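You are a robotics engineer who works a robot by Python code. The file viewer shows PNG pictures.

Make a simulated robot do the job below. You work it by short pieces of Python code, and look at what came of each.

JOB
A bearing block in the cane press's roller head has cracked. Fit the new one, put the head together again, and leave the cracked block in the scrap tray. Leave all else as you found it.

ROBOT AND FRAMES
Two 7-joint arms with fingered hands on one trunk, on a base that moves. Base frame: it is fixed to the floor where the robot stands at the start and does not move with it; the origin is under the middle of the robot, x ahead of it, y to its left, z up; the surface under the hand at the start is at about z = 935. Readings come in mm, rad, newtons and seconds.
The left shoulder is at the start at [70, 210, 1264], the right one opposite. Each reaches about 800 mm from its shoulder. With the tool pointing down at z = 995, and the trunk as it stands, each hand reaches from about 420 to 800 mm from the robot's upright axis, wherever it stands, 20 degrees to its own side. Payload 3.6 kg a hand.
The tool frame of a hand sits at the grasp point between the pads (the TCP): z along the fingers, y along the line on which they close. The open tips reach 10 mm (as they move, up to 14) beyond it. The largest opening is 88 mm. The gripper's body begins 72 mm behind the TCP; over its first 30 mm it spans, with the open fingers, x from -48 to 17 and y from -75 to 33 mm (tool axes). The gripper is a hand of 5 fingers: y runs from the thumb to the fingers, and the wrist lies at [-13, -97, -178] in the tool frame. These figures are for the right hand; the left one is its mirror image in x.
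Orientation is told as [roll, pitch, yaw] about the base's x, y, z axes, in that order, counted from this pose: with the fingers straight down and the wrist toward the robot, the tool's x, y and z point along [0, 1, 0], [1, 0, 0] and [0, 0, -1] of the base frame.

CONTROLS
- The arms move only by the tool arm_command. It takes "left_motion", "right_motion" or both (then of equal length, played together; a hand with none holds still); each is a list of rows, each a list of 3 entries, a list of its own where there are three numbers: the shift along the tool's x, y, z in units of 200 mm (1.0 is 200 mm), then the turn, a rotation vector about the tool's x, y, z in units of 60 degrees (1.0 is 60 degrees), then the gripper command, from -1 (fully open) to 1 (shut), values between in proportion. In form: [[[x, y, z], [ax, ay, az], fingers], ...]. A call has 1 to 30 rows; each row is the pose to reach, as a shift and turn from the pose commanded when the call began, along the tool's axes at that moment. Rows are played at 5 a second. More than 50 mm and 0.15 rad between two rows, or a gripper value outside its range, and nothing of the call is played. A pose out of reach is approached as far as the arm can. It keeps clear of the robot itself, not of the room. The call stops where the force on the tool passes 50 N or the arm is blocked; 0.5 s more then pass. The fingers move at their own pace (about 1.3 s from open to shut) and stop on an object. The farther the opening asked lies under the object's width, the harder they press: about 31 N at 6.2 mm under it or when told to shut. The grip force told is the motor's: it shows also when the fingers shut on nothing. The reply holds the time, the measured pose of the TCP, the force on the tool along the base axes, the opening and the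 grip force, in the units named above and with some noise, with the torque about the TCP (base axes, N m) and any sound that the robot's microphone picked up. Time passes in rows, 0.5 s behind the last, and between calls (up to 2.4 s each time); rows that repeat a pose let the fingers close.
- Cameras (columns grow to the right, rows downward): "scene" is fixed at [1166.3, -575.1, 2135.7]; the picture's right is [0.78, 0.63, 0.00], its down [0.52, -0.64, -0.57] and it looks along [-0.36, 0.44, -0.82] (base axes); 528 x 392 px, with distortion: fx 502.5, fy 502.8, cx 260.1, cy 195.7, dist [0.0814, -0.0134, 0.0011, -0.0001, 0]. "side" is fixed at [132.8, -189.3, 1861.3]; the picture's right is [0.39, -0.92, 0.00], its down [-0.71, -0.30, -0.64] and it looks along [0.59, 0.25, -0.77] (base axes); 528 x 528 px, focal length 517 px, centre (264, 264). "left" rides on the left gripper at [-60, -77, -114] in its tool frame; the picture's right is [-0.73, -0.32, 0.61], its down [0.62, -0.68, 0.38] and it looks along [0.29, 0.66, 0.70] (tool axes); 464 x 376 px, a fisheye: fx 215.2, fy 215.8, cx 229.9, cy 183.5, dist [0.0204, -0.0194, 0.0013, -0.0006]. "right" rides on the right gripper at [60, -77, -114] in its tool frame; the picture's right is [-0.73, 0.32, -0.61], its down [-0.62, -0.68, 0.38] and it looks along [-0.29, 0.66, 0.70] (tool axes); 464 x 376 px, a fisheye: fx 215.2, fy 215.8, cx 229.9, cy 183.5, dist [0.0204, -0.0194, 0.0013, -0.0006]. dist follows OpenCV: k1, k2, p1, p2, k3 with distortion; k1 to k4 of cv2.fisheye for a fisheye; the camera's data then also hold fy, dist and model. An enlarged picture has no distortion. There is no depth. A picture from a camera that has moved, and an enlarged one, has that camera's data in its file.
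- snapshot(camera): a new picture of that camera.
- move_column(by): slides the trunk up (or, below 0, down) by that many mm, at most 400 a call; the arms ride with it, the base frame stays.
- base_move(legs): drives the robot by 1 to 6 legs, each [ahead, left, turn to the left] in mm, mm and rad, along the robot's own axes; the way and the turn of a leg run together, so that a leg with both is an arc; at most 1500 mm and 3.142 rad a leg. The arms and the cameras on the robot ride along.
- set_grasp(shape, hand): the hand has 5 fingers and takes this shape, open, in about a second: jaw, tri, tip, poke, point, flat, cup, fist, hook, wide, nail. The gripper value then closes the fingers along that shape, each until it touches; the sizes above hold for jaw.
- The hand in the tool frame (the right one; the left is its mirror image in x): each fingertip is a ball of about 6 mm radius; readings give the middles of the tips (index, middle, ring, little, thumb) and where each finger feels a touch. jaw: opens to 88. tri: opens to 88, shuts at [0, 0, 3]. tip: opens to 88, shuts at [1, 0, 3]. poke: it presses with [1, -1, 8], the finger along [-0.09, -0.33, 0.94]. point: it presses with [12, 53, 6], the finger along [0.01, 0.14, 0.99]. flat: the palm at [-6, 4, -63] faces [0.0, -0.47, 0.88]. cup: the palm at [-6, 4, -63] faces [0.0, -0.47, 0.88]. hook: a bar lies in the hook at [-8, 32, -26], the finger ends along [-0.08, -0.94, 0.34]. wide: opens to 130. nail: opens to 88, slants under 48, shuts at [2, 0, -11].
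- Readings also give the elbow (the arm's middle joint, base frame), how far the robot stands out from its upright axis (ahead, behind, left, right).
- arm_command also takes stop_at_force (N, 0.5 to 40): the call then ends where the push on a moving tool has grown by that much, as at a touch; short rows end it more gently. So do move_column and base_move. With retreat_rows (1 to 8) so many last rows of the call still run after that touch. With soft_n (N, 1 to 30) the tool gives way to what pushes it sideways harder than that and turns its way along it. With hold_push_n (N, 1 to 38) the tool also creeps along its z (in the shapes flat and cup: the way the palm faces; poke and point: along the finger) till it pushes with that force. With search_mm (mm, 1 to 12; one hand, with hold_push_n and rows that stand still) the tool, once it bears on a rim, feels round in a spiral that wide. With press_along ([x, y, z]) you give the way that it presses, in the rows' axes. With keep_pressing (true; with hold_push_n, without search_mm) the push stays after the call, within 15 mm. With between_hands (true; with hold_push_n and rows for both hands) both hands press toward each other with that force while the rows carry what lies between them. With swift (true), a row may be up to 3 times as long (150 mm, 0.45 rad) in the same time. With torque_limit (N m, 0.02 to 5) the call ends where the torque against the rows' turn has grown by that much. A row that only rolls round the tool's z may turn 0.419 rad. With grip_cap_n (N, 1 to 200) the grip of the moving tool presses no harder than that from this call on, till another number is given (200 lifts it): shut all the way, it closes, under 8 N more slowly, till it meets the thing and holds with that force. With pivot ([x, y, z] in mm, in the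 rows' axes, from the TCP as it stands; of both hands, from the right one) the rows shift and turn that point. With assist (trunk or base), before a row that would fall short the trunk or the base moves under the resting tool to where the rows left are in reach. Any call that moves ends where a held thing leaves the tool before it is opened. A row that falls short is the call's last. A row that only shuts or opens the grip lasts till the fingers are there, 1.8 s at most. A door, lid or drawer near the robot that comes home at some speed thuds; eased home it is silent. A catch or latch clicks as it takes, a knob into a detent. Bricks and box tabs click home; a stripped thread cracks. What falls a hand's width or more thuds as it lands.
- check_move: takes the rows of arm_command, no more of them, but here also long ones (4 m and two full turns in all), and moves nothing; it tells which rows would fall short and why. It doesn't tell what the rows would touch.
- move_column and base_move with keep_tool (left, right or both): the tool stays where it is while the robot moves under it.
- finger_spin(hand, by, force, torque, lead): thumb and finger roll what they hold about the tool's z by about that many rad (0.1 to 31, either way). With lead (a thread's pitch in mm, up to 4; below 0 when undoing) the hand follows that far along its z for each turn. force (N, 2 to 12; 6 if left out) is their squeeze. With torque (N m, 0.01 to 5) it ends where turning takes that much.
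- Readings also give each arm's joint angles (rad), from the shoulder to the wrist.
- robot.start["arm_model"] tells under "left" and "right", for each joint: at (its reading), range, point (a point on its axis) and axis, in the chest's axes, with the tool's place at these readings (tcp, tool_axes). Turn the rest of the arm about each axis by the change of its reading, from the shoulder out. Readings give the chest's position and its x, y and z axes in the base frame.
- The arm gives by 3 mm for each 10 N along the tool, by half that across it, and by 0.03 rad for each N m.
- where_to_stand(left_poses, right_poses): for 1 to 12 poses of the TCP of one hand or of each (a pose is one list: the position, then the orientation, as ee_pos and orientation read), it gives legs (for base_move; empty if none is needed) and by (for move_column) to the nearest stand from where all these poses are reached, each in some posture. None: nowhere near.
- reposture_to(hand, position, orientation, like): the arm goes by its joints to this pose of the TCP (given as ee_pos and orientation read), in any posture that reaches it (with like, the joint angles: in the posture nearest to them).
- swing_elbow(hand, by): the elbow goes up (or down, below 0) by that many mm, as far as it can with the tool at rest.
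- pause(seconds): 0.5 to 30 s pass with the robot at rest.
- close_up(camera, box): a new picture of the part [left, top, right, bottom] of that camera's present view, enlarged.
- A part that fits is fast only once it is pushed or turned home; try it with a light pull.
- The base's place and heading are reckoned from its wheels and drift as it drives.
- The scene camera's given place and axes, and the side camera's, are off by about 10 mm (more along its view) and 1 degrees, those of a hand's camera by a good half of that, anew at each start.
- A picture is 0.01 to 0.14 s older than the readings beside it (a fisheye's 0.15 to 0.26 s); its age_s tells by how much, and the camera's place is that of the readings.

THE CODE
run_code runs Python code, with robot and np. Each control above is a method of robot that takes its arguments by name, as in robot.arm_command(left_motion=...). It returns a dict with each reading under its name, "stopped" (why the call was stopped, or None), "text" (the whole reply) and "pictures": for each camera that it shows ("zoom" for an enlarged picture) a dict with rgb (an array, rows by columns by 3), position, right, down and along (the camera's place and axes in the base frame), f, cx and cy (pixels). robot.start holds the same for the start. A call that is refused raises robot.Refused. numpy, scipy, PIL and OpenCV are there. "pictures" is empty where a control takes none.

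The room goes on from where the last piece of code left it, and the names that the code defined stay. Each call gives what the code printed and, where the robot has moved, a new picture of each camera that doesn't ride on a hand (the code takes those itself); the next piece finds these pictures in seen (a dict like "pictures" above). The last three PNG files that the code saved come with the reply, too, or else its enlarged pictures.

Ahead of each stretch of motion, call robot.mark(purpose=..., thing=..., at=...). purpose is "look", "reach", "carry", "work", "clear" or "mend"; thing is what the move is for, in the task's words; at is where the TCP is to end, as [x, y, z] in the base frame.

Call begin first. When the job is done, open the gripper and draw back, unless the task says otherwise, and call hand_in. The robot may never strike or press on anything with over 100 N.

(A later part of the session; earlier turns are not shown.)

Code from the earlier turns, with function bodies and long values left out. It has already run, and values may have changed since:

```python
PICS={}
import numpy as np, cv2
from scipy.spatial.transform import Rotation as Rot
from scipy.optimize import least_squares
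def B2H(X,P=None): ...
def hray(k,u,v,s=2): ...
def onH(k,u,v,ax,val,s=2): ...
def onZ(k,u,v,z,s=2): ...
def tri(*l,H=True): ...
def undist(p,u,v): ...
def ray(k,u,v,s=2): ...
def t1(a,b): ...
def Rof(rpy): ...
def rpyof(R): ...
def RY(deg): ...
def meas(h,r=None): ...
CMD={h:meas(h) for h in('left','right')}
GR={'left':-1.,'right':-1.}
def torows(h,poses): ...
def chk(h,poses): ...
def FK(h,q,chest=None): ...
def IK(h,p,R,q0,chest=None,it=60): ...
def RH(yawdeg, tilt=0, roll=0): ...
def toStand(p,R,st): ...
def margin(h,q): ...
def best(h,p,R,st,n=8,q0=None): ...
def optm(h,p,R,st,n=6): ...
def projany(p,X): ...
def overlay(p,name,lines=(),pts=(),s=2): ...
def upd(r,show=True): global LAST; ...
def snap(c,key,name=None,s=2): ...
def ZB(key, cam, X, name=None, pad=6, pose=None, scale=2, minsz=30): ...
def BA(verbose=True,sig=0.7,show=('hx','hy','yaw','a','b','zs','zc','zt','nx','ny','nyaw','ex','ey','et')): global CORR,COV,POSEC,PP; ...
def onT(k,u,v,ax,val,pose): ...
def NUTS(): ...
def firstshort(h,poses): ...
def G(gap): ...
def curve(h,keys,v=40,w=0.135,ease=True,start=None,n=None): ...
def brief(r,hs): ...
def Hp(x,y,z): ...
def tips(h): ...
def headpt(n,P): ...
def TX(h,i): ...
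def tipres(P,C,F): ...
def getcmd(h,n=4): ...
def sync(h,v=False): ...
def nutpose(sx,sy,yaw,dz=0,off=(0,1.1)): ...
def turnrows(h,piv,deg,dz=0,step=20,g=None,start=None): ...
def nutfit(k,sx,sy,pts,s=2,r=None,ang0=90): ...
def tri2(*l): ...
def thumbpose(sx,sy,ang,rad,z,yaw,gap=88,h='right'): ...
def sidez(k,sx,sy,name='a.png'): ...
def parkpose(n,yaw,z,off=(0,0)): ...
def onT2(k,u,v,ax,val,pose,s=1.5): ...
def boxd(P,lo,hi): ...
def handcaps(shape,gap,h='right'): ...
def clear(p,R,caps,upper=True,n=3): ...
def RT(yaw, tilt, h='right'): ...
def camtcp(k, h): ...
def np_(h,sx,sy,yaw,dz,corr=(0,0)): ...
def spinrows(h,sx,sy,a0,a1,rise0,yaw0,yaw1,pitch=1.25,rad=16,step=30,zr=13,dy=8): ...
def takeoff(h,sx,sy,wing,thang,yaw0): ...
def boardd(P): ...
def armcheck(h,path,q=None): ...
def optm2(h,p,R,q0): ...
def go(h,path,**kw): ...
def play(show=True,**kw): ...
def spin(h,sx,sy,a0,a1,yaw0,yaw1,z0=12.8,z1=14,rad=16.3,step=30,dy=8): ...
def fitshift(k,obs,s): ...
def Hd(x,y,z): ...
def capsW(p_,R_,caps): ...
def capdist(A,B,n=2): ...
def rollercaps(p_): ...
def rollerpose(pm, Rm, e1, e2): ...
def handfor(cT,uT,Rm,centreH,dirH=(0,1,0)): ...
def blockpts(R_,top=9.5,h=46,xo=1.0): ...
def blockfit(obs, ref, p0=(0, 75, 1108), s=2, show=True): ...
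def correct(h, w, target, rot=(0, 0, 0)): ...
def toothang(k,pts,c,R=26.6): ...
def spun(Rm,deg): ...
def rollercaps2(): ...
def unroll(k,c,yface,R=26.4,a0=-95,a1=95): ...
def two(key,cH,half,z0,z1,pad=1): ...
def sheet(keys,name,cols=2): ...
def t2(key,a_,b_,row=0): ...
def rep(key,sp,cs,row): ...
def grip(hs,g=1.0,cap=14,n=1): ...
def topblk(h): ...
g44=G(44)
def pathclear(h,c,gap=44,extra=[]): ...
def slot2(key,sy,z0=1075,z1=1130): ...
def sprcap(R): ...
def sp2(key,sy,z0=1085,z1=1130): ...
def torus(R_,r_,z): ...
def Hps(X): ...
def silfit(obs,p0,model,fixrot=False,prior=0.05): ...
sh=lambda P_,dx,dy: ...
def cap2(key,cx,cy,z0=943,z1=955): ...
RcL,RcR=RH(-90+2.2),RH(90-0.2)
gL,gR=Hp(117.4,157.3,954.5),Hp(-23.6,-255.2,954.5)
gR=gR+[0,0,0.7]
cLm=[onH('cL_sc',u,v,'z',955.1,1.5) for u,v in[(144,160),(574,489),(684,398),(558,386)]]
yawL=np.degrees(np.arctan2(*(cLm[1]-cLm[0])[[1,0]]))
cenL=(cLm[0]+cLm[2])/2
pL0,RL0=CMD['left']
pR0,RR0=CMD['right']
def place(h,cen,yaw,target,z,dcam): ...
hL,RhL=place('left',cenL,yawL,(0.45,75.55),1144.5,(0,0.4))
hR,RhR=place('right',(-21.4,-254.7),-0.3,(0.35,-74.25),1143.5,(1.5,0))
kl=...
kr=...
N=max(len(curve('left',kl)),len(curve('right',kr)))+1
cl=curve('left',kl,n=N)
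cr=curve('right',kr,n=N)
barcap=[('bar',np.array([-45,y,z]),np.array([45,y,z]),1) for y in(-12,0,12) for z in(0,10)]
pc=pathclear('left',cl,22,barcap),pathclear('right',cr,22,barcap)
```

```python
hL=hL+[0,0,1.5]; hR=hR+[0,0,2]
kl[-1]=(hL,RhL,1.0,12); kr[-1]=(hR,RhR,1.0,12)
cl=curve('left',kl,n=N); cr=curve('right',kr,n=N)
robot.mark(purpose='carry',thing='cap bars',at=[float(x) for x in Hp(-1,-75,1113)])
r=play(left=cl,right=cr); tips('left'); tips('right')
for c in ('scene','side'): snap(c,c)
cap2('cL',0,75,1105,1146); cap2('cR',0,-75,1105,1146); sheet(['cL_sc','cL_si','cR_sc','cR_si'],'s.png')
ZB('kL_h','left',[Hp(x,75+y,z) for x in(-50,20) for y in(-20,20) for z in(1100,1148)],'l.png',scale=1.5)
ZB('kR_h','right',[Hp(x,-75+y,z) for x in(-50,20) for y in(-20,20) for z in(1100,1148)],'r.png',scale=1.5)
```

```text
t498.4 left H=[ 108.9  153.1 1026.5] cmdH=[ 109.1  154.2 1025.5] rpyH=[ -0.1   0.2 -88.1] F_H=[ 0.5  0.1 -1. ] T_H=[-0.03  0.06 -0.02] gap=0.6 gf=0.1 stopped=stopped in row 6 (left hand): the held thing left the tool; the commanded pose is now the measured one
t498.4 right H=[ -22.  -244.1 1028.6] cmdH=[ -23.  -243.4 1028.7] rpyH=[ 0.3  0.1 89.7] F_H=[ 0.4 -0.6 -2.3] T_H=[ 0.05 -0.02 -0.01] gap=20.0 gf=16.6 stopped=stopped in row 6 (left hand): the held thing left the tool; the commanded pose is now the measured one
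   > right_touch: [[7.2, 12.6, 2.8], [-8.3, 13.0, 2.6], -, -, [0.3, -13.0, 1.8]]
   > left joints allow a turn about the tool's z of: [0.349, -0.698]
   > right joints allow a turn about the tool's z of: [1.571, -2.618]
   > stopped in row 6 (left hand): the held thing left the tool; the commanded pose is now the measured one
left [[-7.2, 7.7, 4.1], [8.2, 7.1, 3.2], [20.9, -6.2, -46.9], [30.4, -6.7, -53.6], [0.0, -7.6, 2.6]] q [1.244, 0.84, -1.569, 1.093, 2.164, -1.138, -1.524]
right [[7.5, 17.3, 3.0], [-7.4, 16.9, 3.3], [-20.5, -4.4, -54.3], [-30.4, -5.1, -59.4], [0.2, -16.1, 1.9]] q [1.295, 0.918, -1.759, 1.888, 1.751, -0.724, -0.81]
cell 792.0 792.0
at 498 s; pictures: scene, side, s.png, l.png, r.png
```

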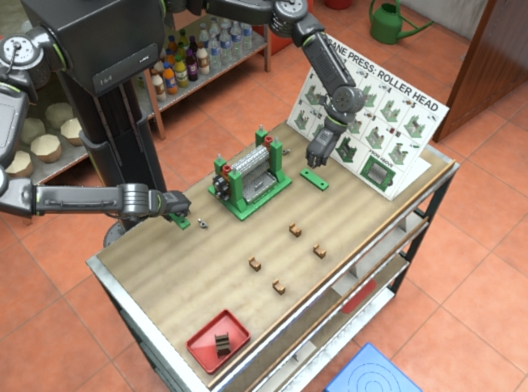

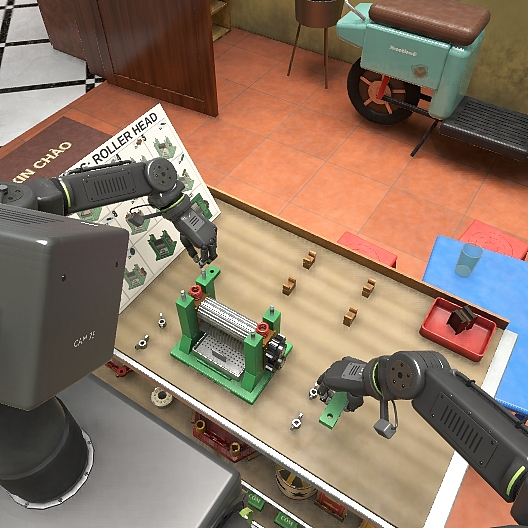

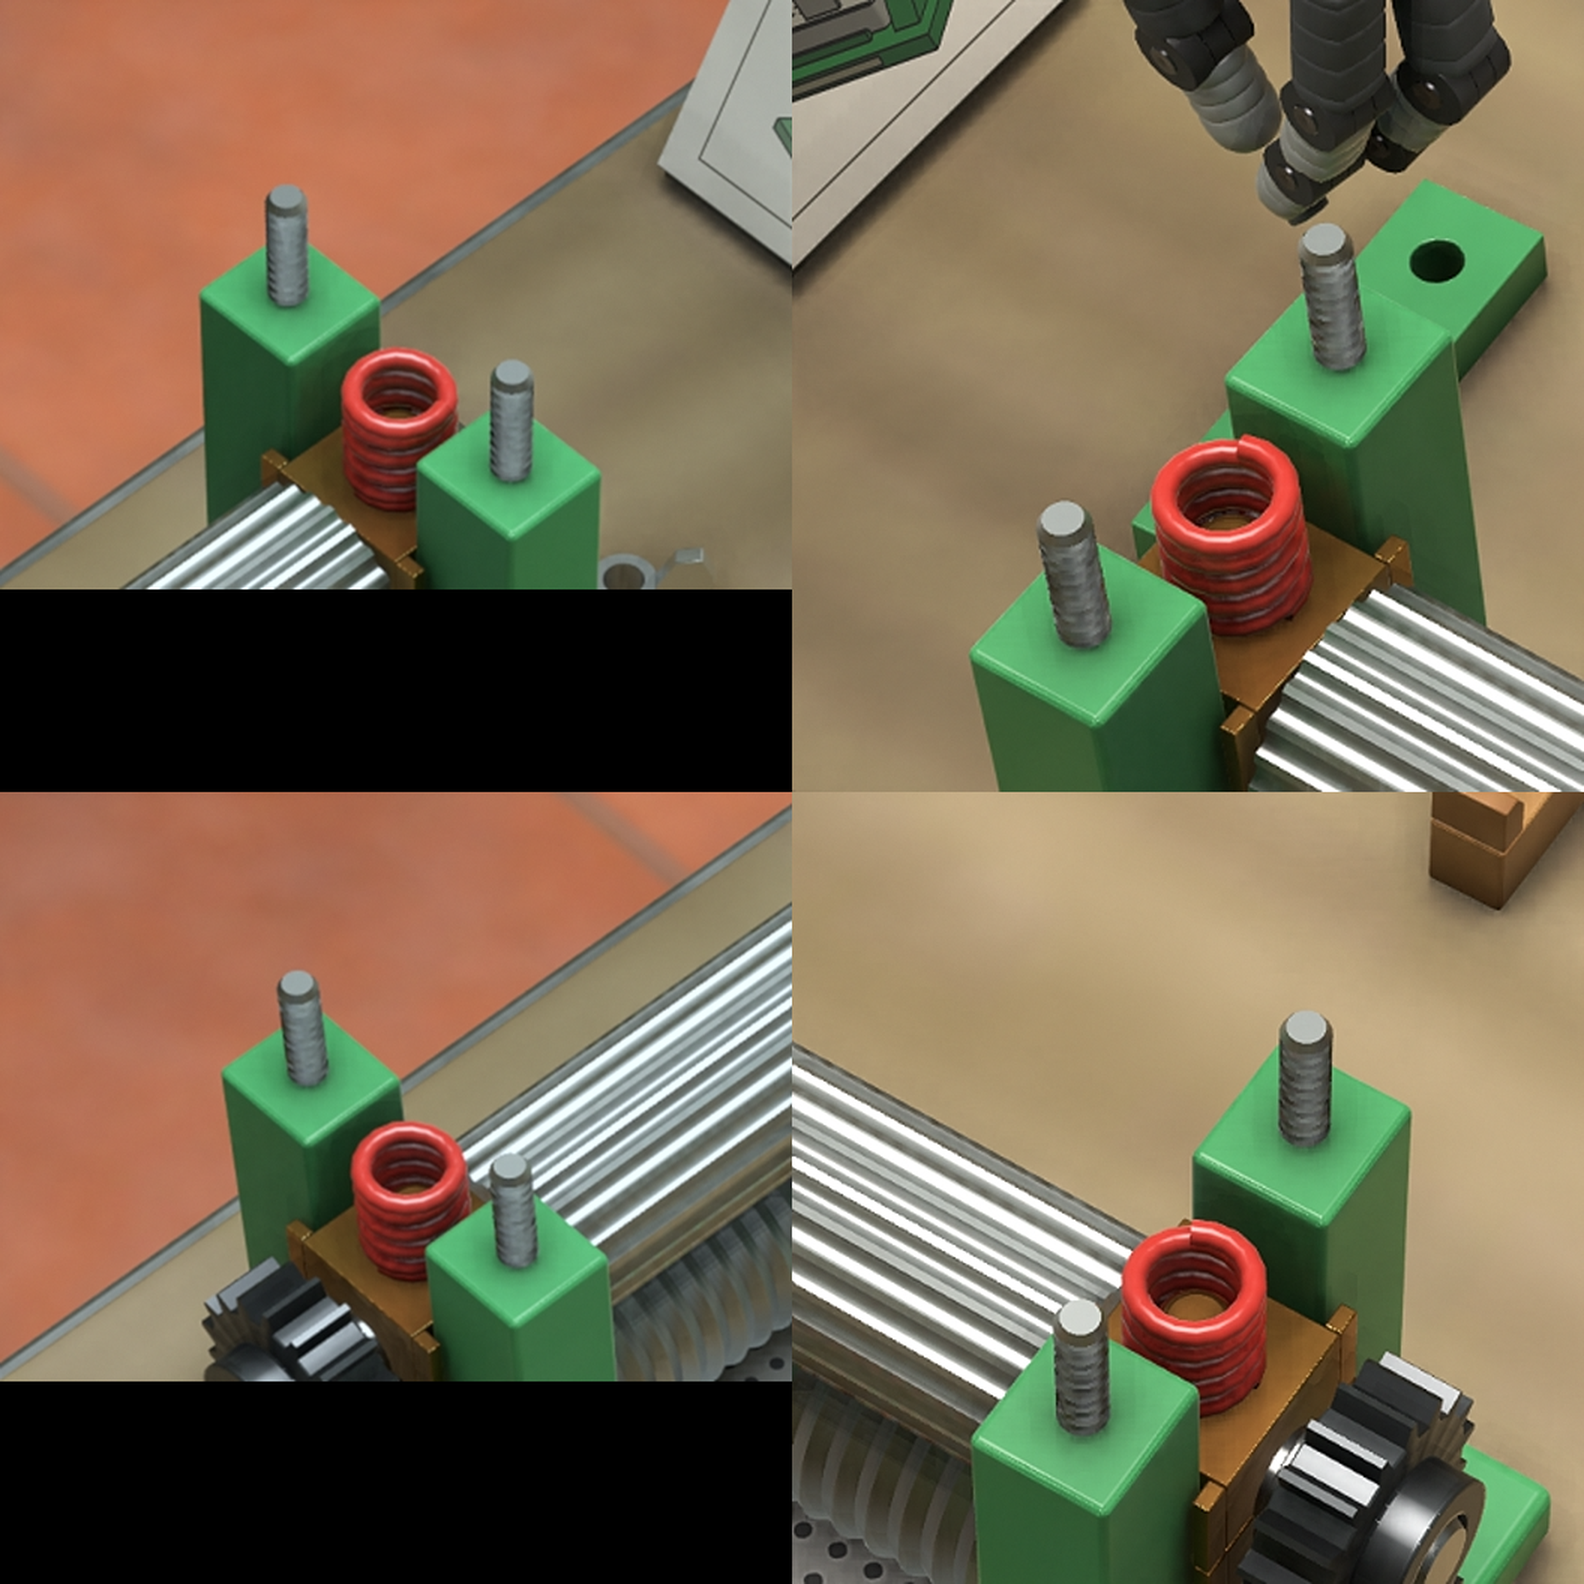

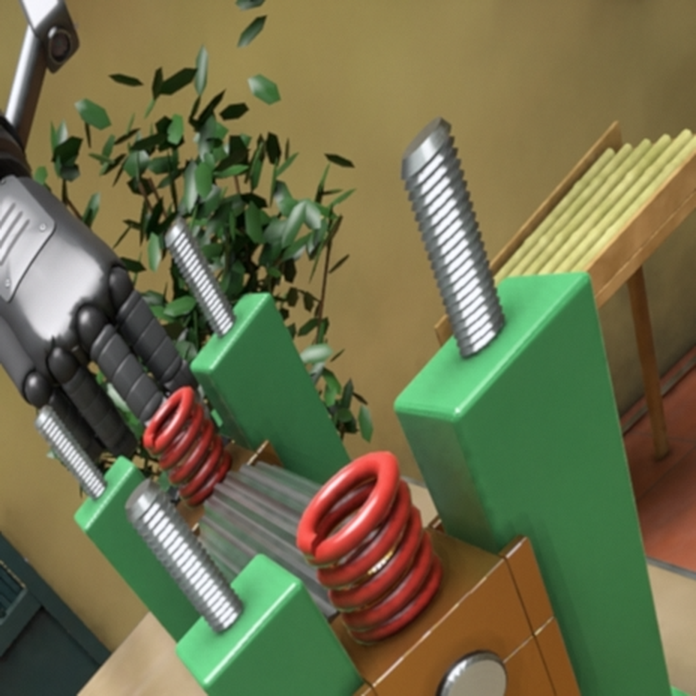

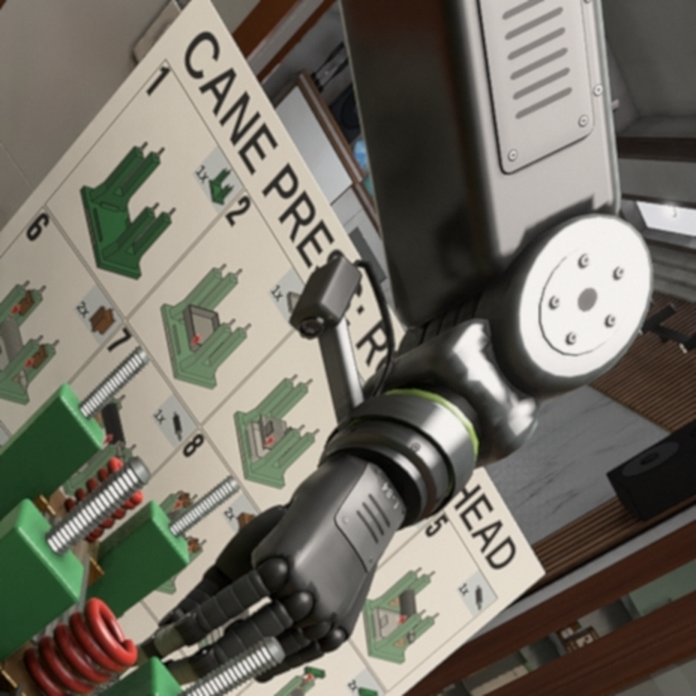

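```python
print(r['text'][-600:])
cap2('cL',112,155); cap2('cR',-21,-243,1015,1032); sheet(['cL_sc','cL_si','cR_sc','cR_si'],'s.png')
ZB('kR_h','right',[meas('right')[0]+Hd(x,y,z) for x in(-50,20) for y in(-25,25) for z in(-14,10)],'r.png',scale=2)
```

```text
.8]]
right_joint angles: [1.295, 0.918, -1.759, 1.888, 1.751, -0.724, -0.81]
right_elbow: [331.8, -431.1, 1312.1]
left joints allow a turn about the tool's z of: [0.349, -0.698]
right joints allow a turn about the tool's z of: [1.571, -2.618]
trunk travel left (down, up): [-905.0, 35.0]
robot x, y, heading: [133.7, 44.3, -0.163]
stands out: [608.0, 267.0, 480.0, 506.0]
chest position: [139.6, 40.2, 1373.0]
chest axes: [[0.987, -0.1604, -0.004], [0.1604, 0.9871, 0.0001], [0.004, -0.0008, 1.0]]
stopped in row 6 (left hand): the held thing left the tool; the commanded pose is now the measured one
cell 792.0 792.0
at 498 s; pictures: s.png, r.png
```

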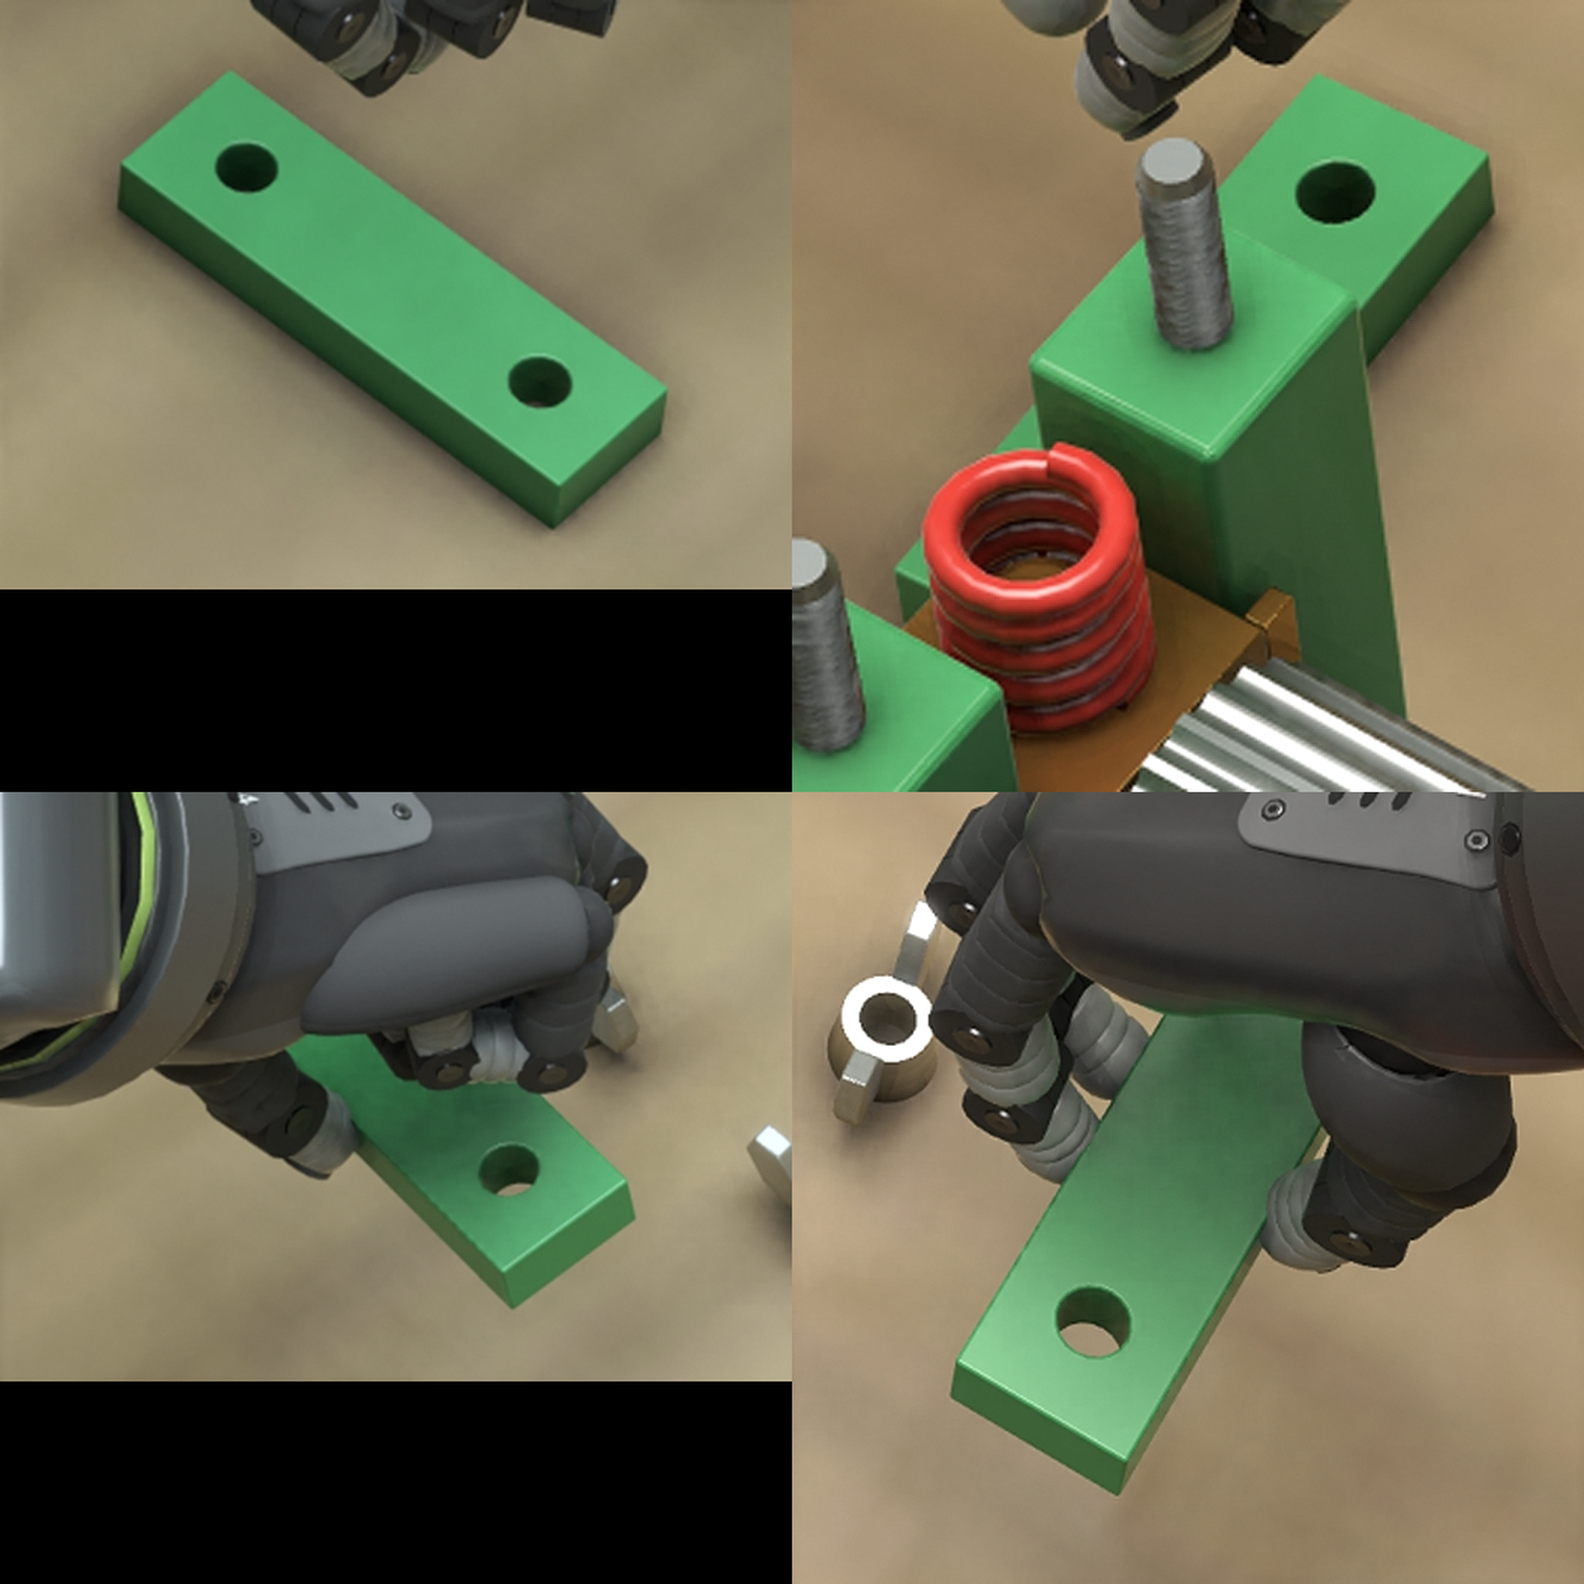

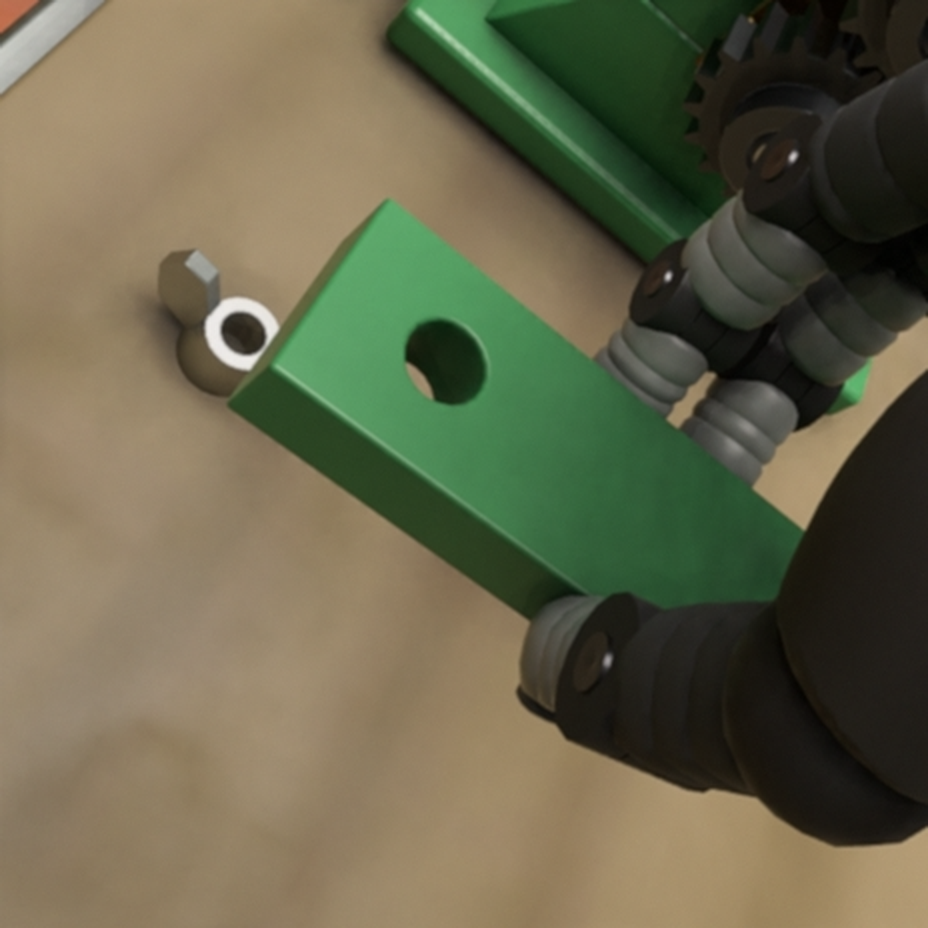

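```python
hh=[onH('cL_sc',u,v,'z',955.1,1.5) for u,v in[(247,167),(540,381)]]; cenL=(hh[0]+hh[1])/2; yawL=np.degrees(np.arctan2(*(hh[1]-hh[0])[[1,0]])); print(cenL,yawL,t2('cL',(540,381),(1335,191)))
RcL=RH(-90+yawL); gL=Hp(cenL[0]-0.8,cenL[1]-1.3,953.0)
sync('right'); sync('left'); GR['left']=1.0
kr=[(Hp(-17,-205,1095),None,1.0),(Hp(-8,-140,1148),RhR,1.0),(hR+Hd(0,-5,13),RhR,1.0,30),(hR,RhR,1.0,12)]
cr=curve('right',kr); N=len(cr)+1; cr=curve('right',kr,n=N)
kl=[(gL+[0,0,45],RcL,G(36)),(gL+[0,0,14],RcL,g44,15),(gL,RcL,g44,7)]
cl=curve('left',kl,n=N); print(N,[ (B2H(p)[2].round(),round(g,2)) for p,R,g in cl])
pc=pathclear('right',cr,22,barcap); print(pc)
assert min(x[1] for x in pc)>4 and firstshort('left',cl)[0] is None and firstshort('right',cr)[0] is None
robot.mark(purpose='mend',thing='cap bars (left one slipped)',at=[float(x) for x in gL])
r=play(left=cl,right=cr); tips('left'); tips('right')
for c in ('scene','side'): snap(c,c)
cap2('cL',112,155); cap2('cR',0,-75,1105,1146); sheet(['cL_sc','cL_si','cR_sc','cR_si'],'s.png')
ZB('kL_h','left',[Hp(112+x,155+y,z) for x in(-50,50) for y in(-30,30) for z in(943,965)],'l.png',scale=1.5)
ZB('kR_h','right',[Hp(x,-75+y,z) for x in(-50,20) for y in(-20,20) for z in(1100,1148)],'r.png',scale=2)
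```

```text
[112.49 153.95 955.1 ] 2.338257474700143 (array([142.46, 155.25, 955.34]), [0.2, 0.2])
10 [(1022.0, 0.83), (1014.0, 0.53), (1005.0, 0.29), (996.0, 0.16), (984.0, 0.07), (973.0, 0.01), (965.0, 0.0), (959.0, 0.0), (954.0, 0.0), (953.0, 0.0)]
[('mid-gear', 84.2), ('mid-gear', 69.5), ('mid-gear', 59.2), ('mid-gear', 50.6), ('index2-stud', 51.3), ('index-stud', 34.8), ('bar-stud', 19.9), ('bar-stud', 19.8), ('bar-stud', 12.7), ('bar-stud', 6.2)]
t501.1 left H=[112.3 153.9 954.2] cmdH=[111.7 152.7 953. ] rpyH=[  0.3   0.1 -87.5] F_H=[-0.  -0.4  3.3] T_H=[-0.01 -0.03 -0.02] gap=43.0 gf=0.0 stopped=None
t501.1 right H=[  -2.   -75.9 1148. ] cmdH=[  -1.   -75.1 1145.5] rpyH=[-0.1 -0.2 89.6] F_H=[-0.4 -0.3 -1.9] T_H=[-0.01 -0.03  0.  ] gap=20.0 gf=17.4 stopped=None
   > left_touch: [[-10.5, 28.9, 9.6], [8.5, 27.1, 10.1], -, -, [-2.9, -32.1, 9.2]]
   > right_touch: [[7.0, 13.0, 3.9], [-6.8, 13.3, 2.4], -, -, [-0.6, -12.3, 1.6]]
   > left joints allow a turn about the tool's z of: [0.349, -0.698]
   > right joints allow a turn about the tool's z of: [2.793, -1.396]
left [[-8.1, 28.0, 3.6], [6.8, 28.0, 3.2], [20.9, -6.2, -46.9], [30.6, -7.4, -51.7], [0.4, -27.8, 3.4]] q [1.091, 0.7, -1.515, 0.836, 2.183, -1.105, -1.702]
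right [[7.5, 17.3, 3.0], [-7.4, 16.9, 3.3], [-20.5, -4.4, -54.3], [-30.4, -5.1, -59.4], [0.2, -16.1, 1.9]] q [1.525, 0.469, -1.67, 1.799, 1.688, -0.834, -0.312]
cell 792.0 792.0
at 501 s; pictures: scene, side, s.png, l.png, r.png
```

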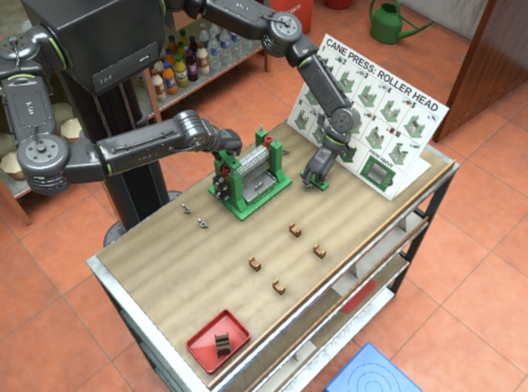

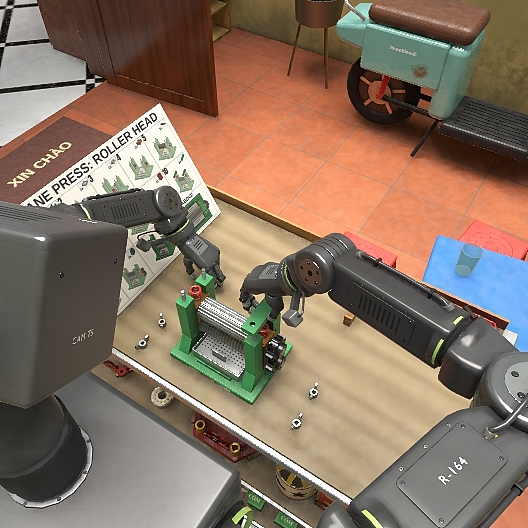

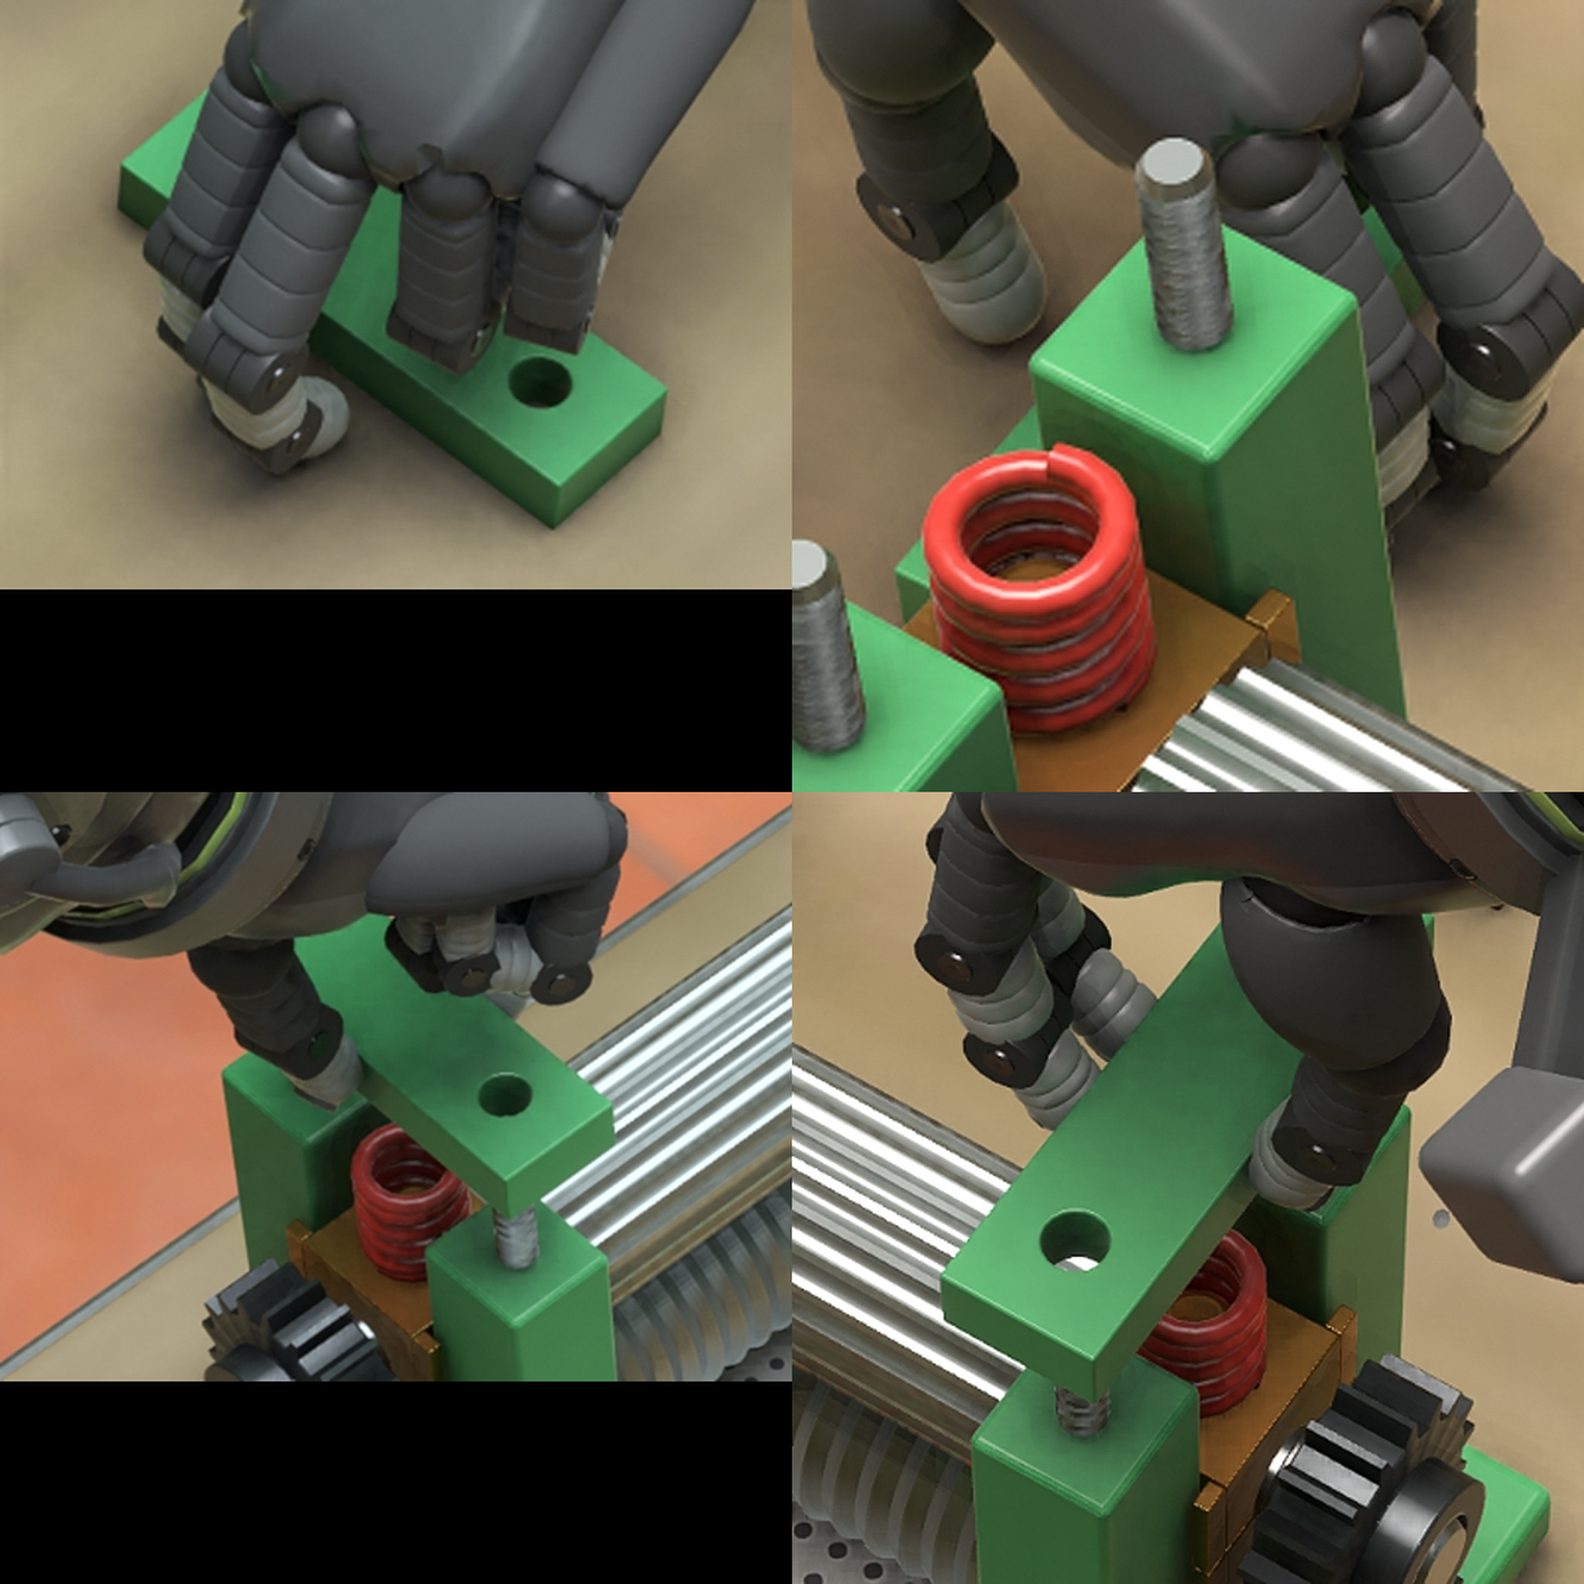

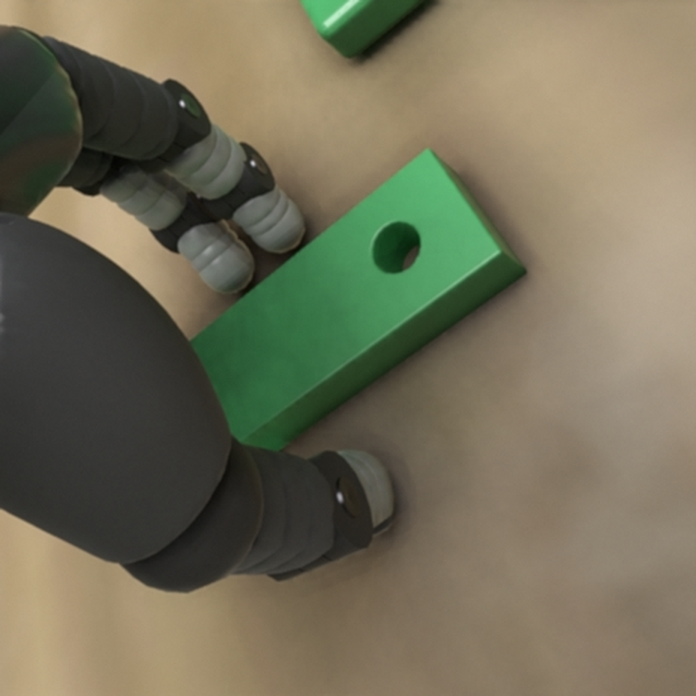

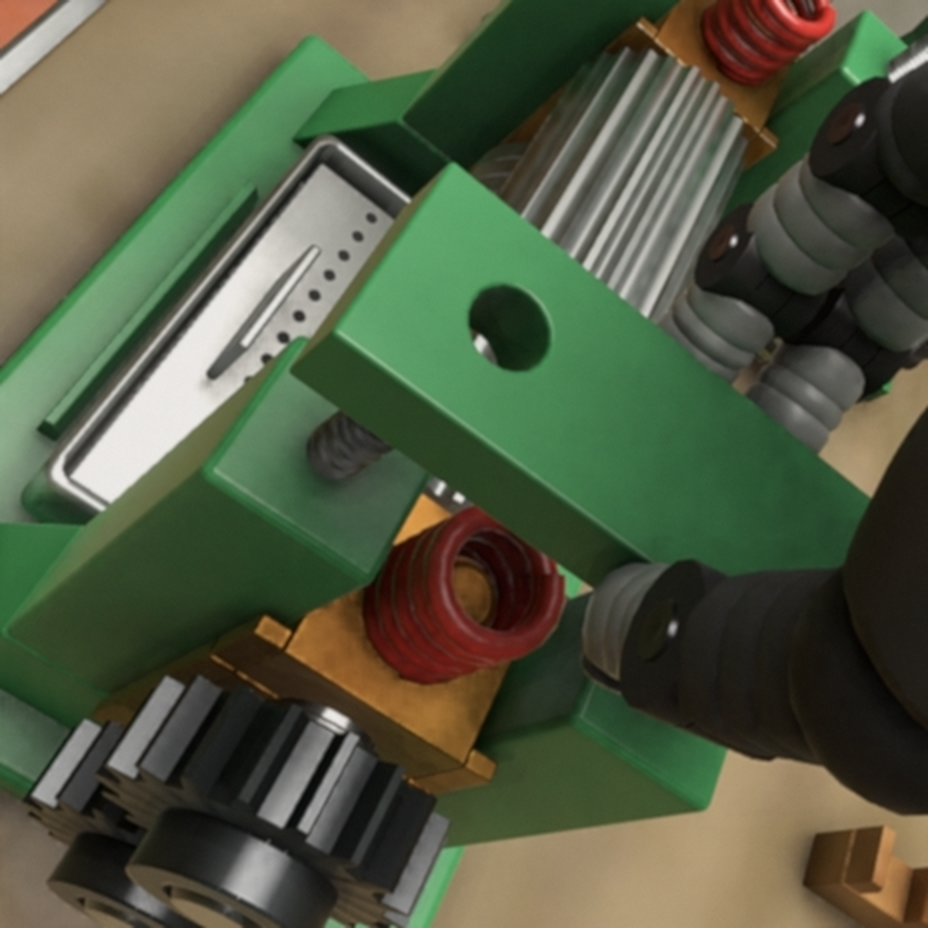

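```python
def rigidfit(obs,p0,s=1.5,prior=0.3):
    def res(w):
        Rb=Rot.from_rotvec(np.radians(w[3:6])).as_matrix()
        return np.concatenate([projany(PICS[k],Hp(*(w[:3]+Rb@np.array(X,float))))[0]*s-[u,v] for k,X,u,v in obs]+[w[3:5]*prior])
    so=least_squares(res,list(p0)+[0,0,0],loss='soft_l1',f_scale=2); print('pos',so.x[:3].round(2),'rot',so.x[3:].round(2),'res',np.abs(so.fun[:-2]).reshape(-1,2).max(1).round(0)); return so.x
cx_,cy_,ct_=44.7,12.7,11.3
o=[('cR_sc',(30,0,ct_),505,1095-792),('cR_sc',(cx_,cy_,ct_),612,1106-792),('cR_sc',(cx_,-cy_,ct_),505,1178-792),('cR_sc',(cx_,cy_,0),614,1140-792),('cR_sc',(cx_,-cy_,0),508,1215-792),
('cR_si',(-30,0,ct_),1075-792,1239-792),('cR_si',(-cx_,cy_,ct_),940-792,1277-792),('cR_si',(-cx_,-cy_,ct_),1094-792,1358-792),('cR_si',(-cx_,cy_,0),943-792,1323-792),('cR_si',(-cx_,-cy_,0),1095-792,1402-792)]
wcR=rigidfit(o,(0,-75,1136))
sync('right',True)
r=grip(['left'],1.0,17); tips('left')
ZB('kL_h','left',[Hp(112+x,155+y,z) for x in(-50,30) for y in(-25,25) for z in(943,965)],'l.png',scale=2)
```

```text
pos [  -0.48  -74.06 1136.18] rot [-1.06  0.66  0.6 ] res [1. 4. 1. 2. 2. 3. 1. 1. 1. 1.]
sync right cmd-est [  -1.3  -75.4 1146. ] mine [  -1.   -75.1 1145.5] meas [  -2.   -75.9 1148. ]
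t502.0 left H=[112.2 153.9 954.5] cmdH=[111.7 152.7 953. ] rpyH=[  0.3   0.1 -87.5] F_H=[-0.3  0.2  4.1] T_H=[0.09 0.01 0.03] gap=27.1 gf=0.2 stopped=None
   > left_mean force: [0.02, 0.4, 3.42]
   > left_touch: [[-9.4, 17.6, 8.8], -, -, -, [-2.9, -26.6, 10.0]]
   > right_mean force: [-0.1, -0.08, -1.45]
   > right_touch: [[6.6, 13.1, 2.9], [-7.2, 12.9, 3.0], -, -, [0.6, -12.5, 1.9]]
   > left joints allow a turn about the tool's z of: [0.349, -0.698]
left [[-8.4, 17.5, 3.9], [6.9, 19.2, 2.6], [20.9, -6.2, -46.9], [30.6, -7.4, -51.7], [0.0, -24.7, 3.1]] q [1.093, 0.7, -1.515, 0.836, 2.182, -1.105, -1.698]
at 502 s; pictures: scene, side, l.png
```

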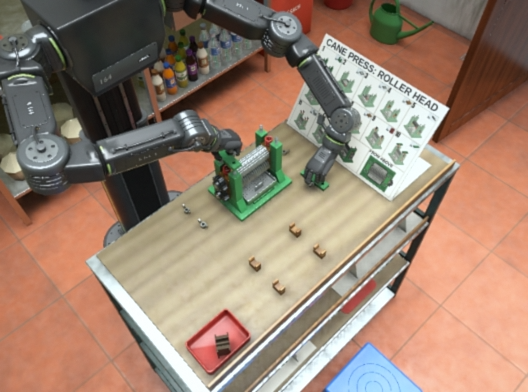

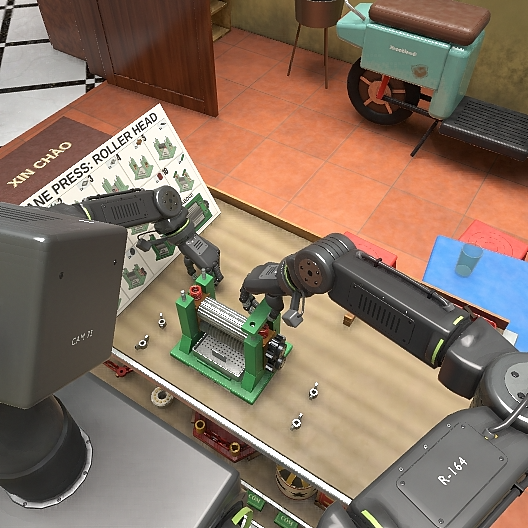

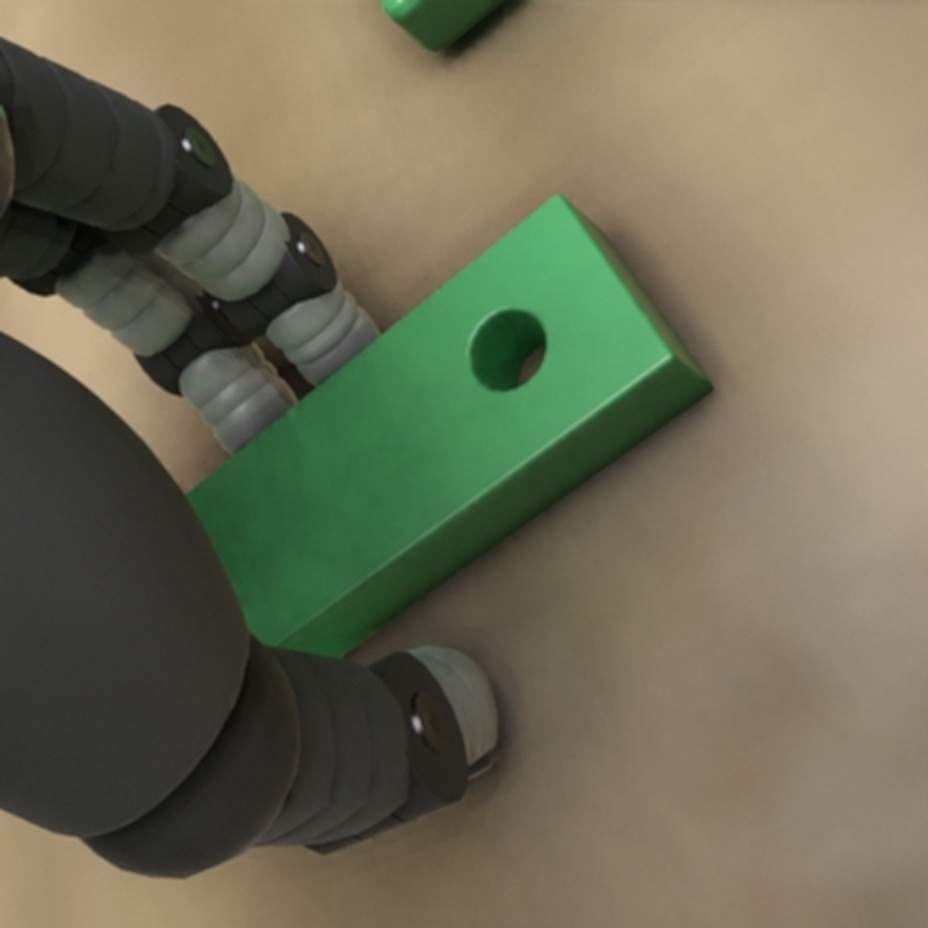

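```python
p,R=correct('right',wcR,(0.35,-74.25,1131),rot=(-1.06,0.3,0.1))
cr=curve('right',[(p,R,1.0,3.5),(p+[0,0,-8],R,1.0,4),(p+[0,0,-25],R,1.0,6),(p+[0,0,-29.6],R,1.0,3)])
robot.mark(purpose='carry',thing='cap bars',at=[float(x) for x in cr[-1][0]])
r=play(right=cr,stop_at_force=5); brief(r,['left']); tips('left')
for c in ('scene','side'): snap(c,c)
cap2('cL',112,155); cap2('cR',0,-75,1095,1135); sheet(['cL_sc','cL_si','cR_sc','cR_si'],'s.png')
ZB('kL_h','left',[Hp(112+x,155+y,z) for x in(-50,30) for y in(-25,25) for z in(943,965)],'l.png',scale=1.5)
ZB('kR_h','right',[Hp(x,-75+y,z) for x in(-50,20) for y in(-20,20) for z in(1085,1135)],'r.png',scale=1.5)
```

```text
t504.1 right H=[  -1.5  -75.4 1112.8] cmdH=[  -0.6  -75.5 1111.2] rpyH=[-0.6 -0.2 89.2] F_H=[-0.8 -0.1  0.3] T_H=[0.02 0.01 0.  ] gap=19.9 gf=17.2 stopped=None
   > left_touch: [[-8.6, 13.1, 5.3], [8.1, 13.2, 2.2], -, -, [0.0, -14.5, 2.3]]
   > right_touch: [[7.8, 13.0, 3.1], [-8.3, 13.0, 2.7], -, -, [-1.5, -13.3, 2.4]]
   > right joints allow a turn about the tool's z of: [2.793, -1.396]
t504.1 left H=[112.  153.1 954.1] cmdH=[111.7 152.7 953. ] rpyH=[  0.4  -0.2 -87.5] F_H=[ 1.8 -0.2  3.3] T_H=[-0.11  0.04  0.05] gap=18.7 gf=16.9 stopped=None
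   > left_touch: [[-8.6, 13.1, 5.3], [8.1, 13.2, 2.2], -, -, [0.0, -14.5, 2.3]]
   > right_touch: [[7.8, 13.0, 3.1], [-8.3, 13.0, 2.7], -, -, [-1.5, -13.3, 2.4]]
   > right joints allow a turn about the tool's z of: [2.793, -1.396]
left [[-7.7, 15.3, 3.5], [8.0, 15.9, 2.3], [21.4, -5.5, -55.0], [31.5, -6.3, -58.9], [0.8, -16.4, 1.4]] q [1.091, 0.698, -1.513, 0.833, 2.185, -1.107, -1.703]
cell 792.0 792.0
at 504 s; pictures: scene, side, s.png, l.png, r.png
```

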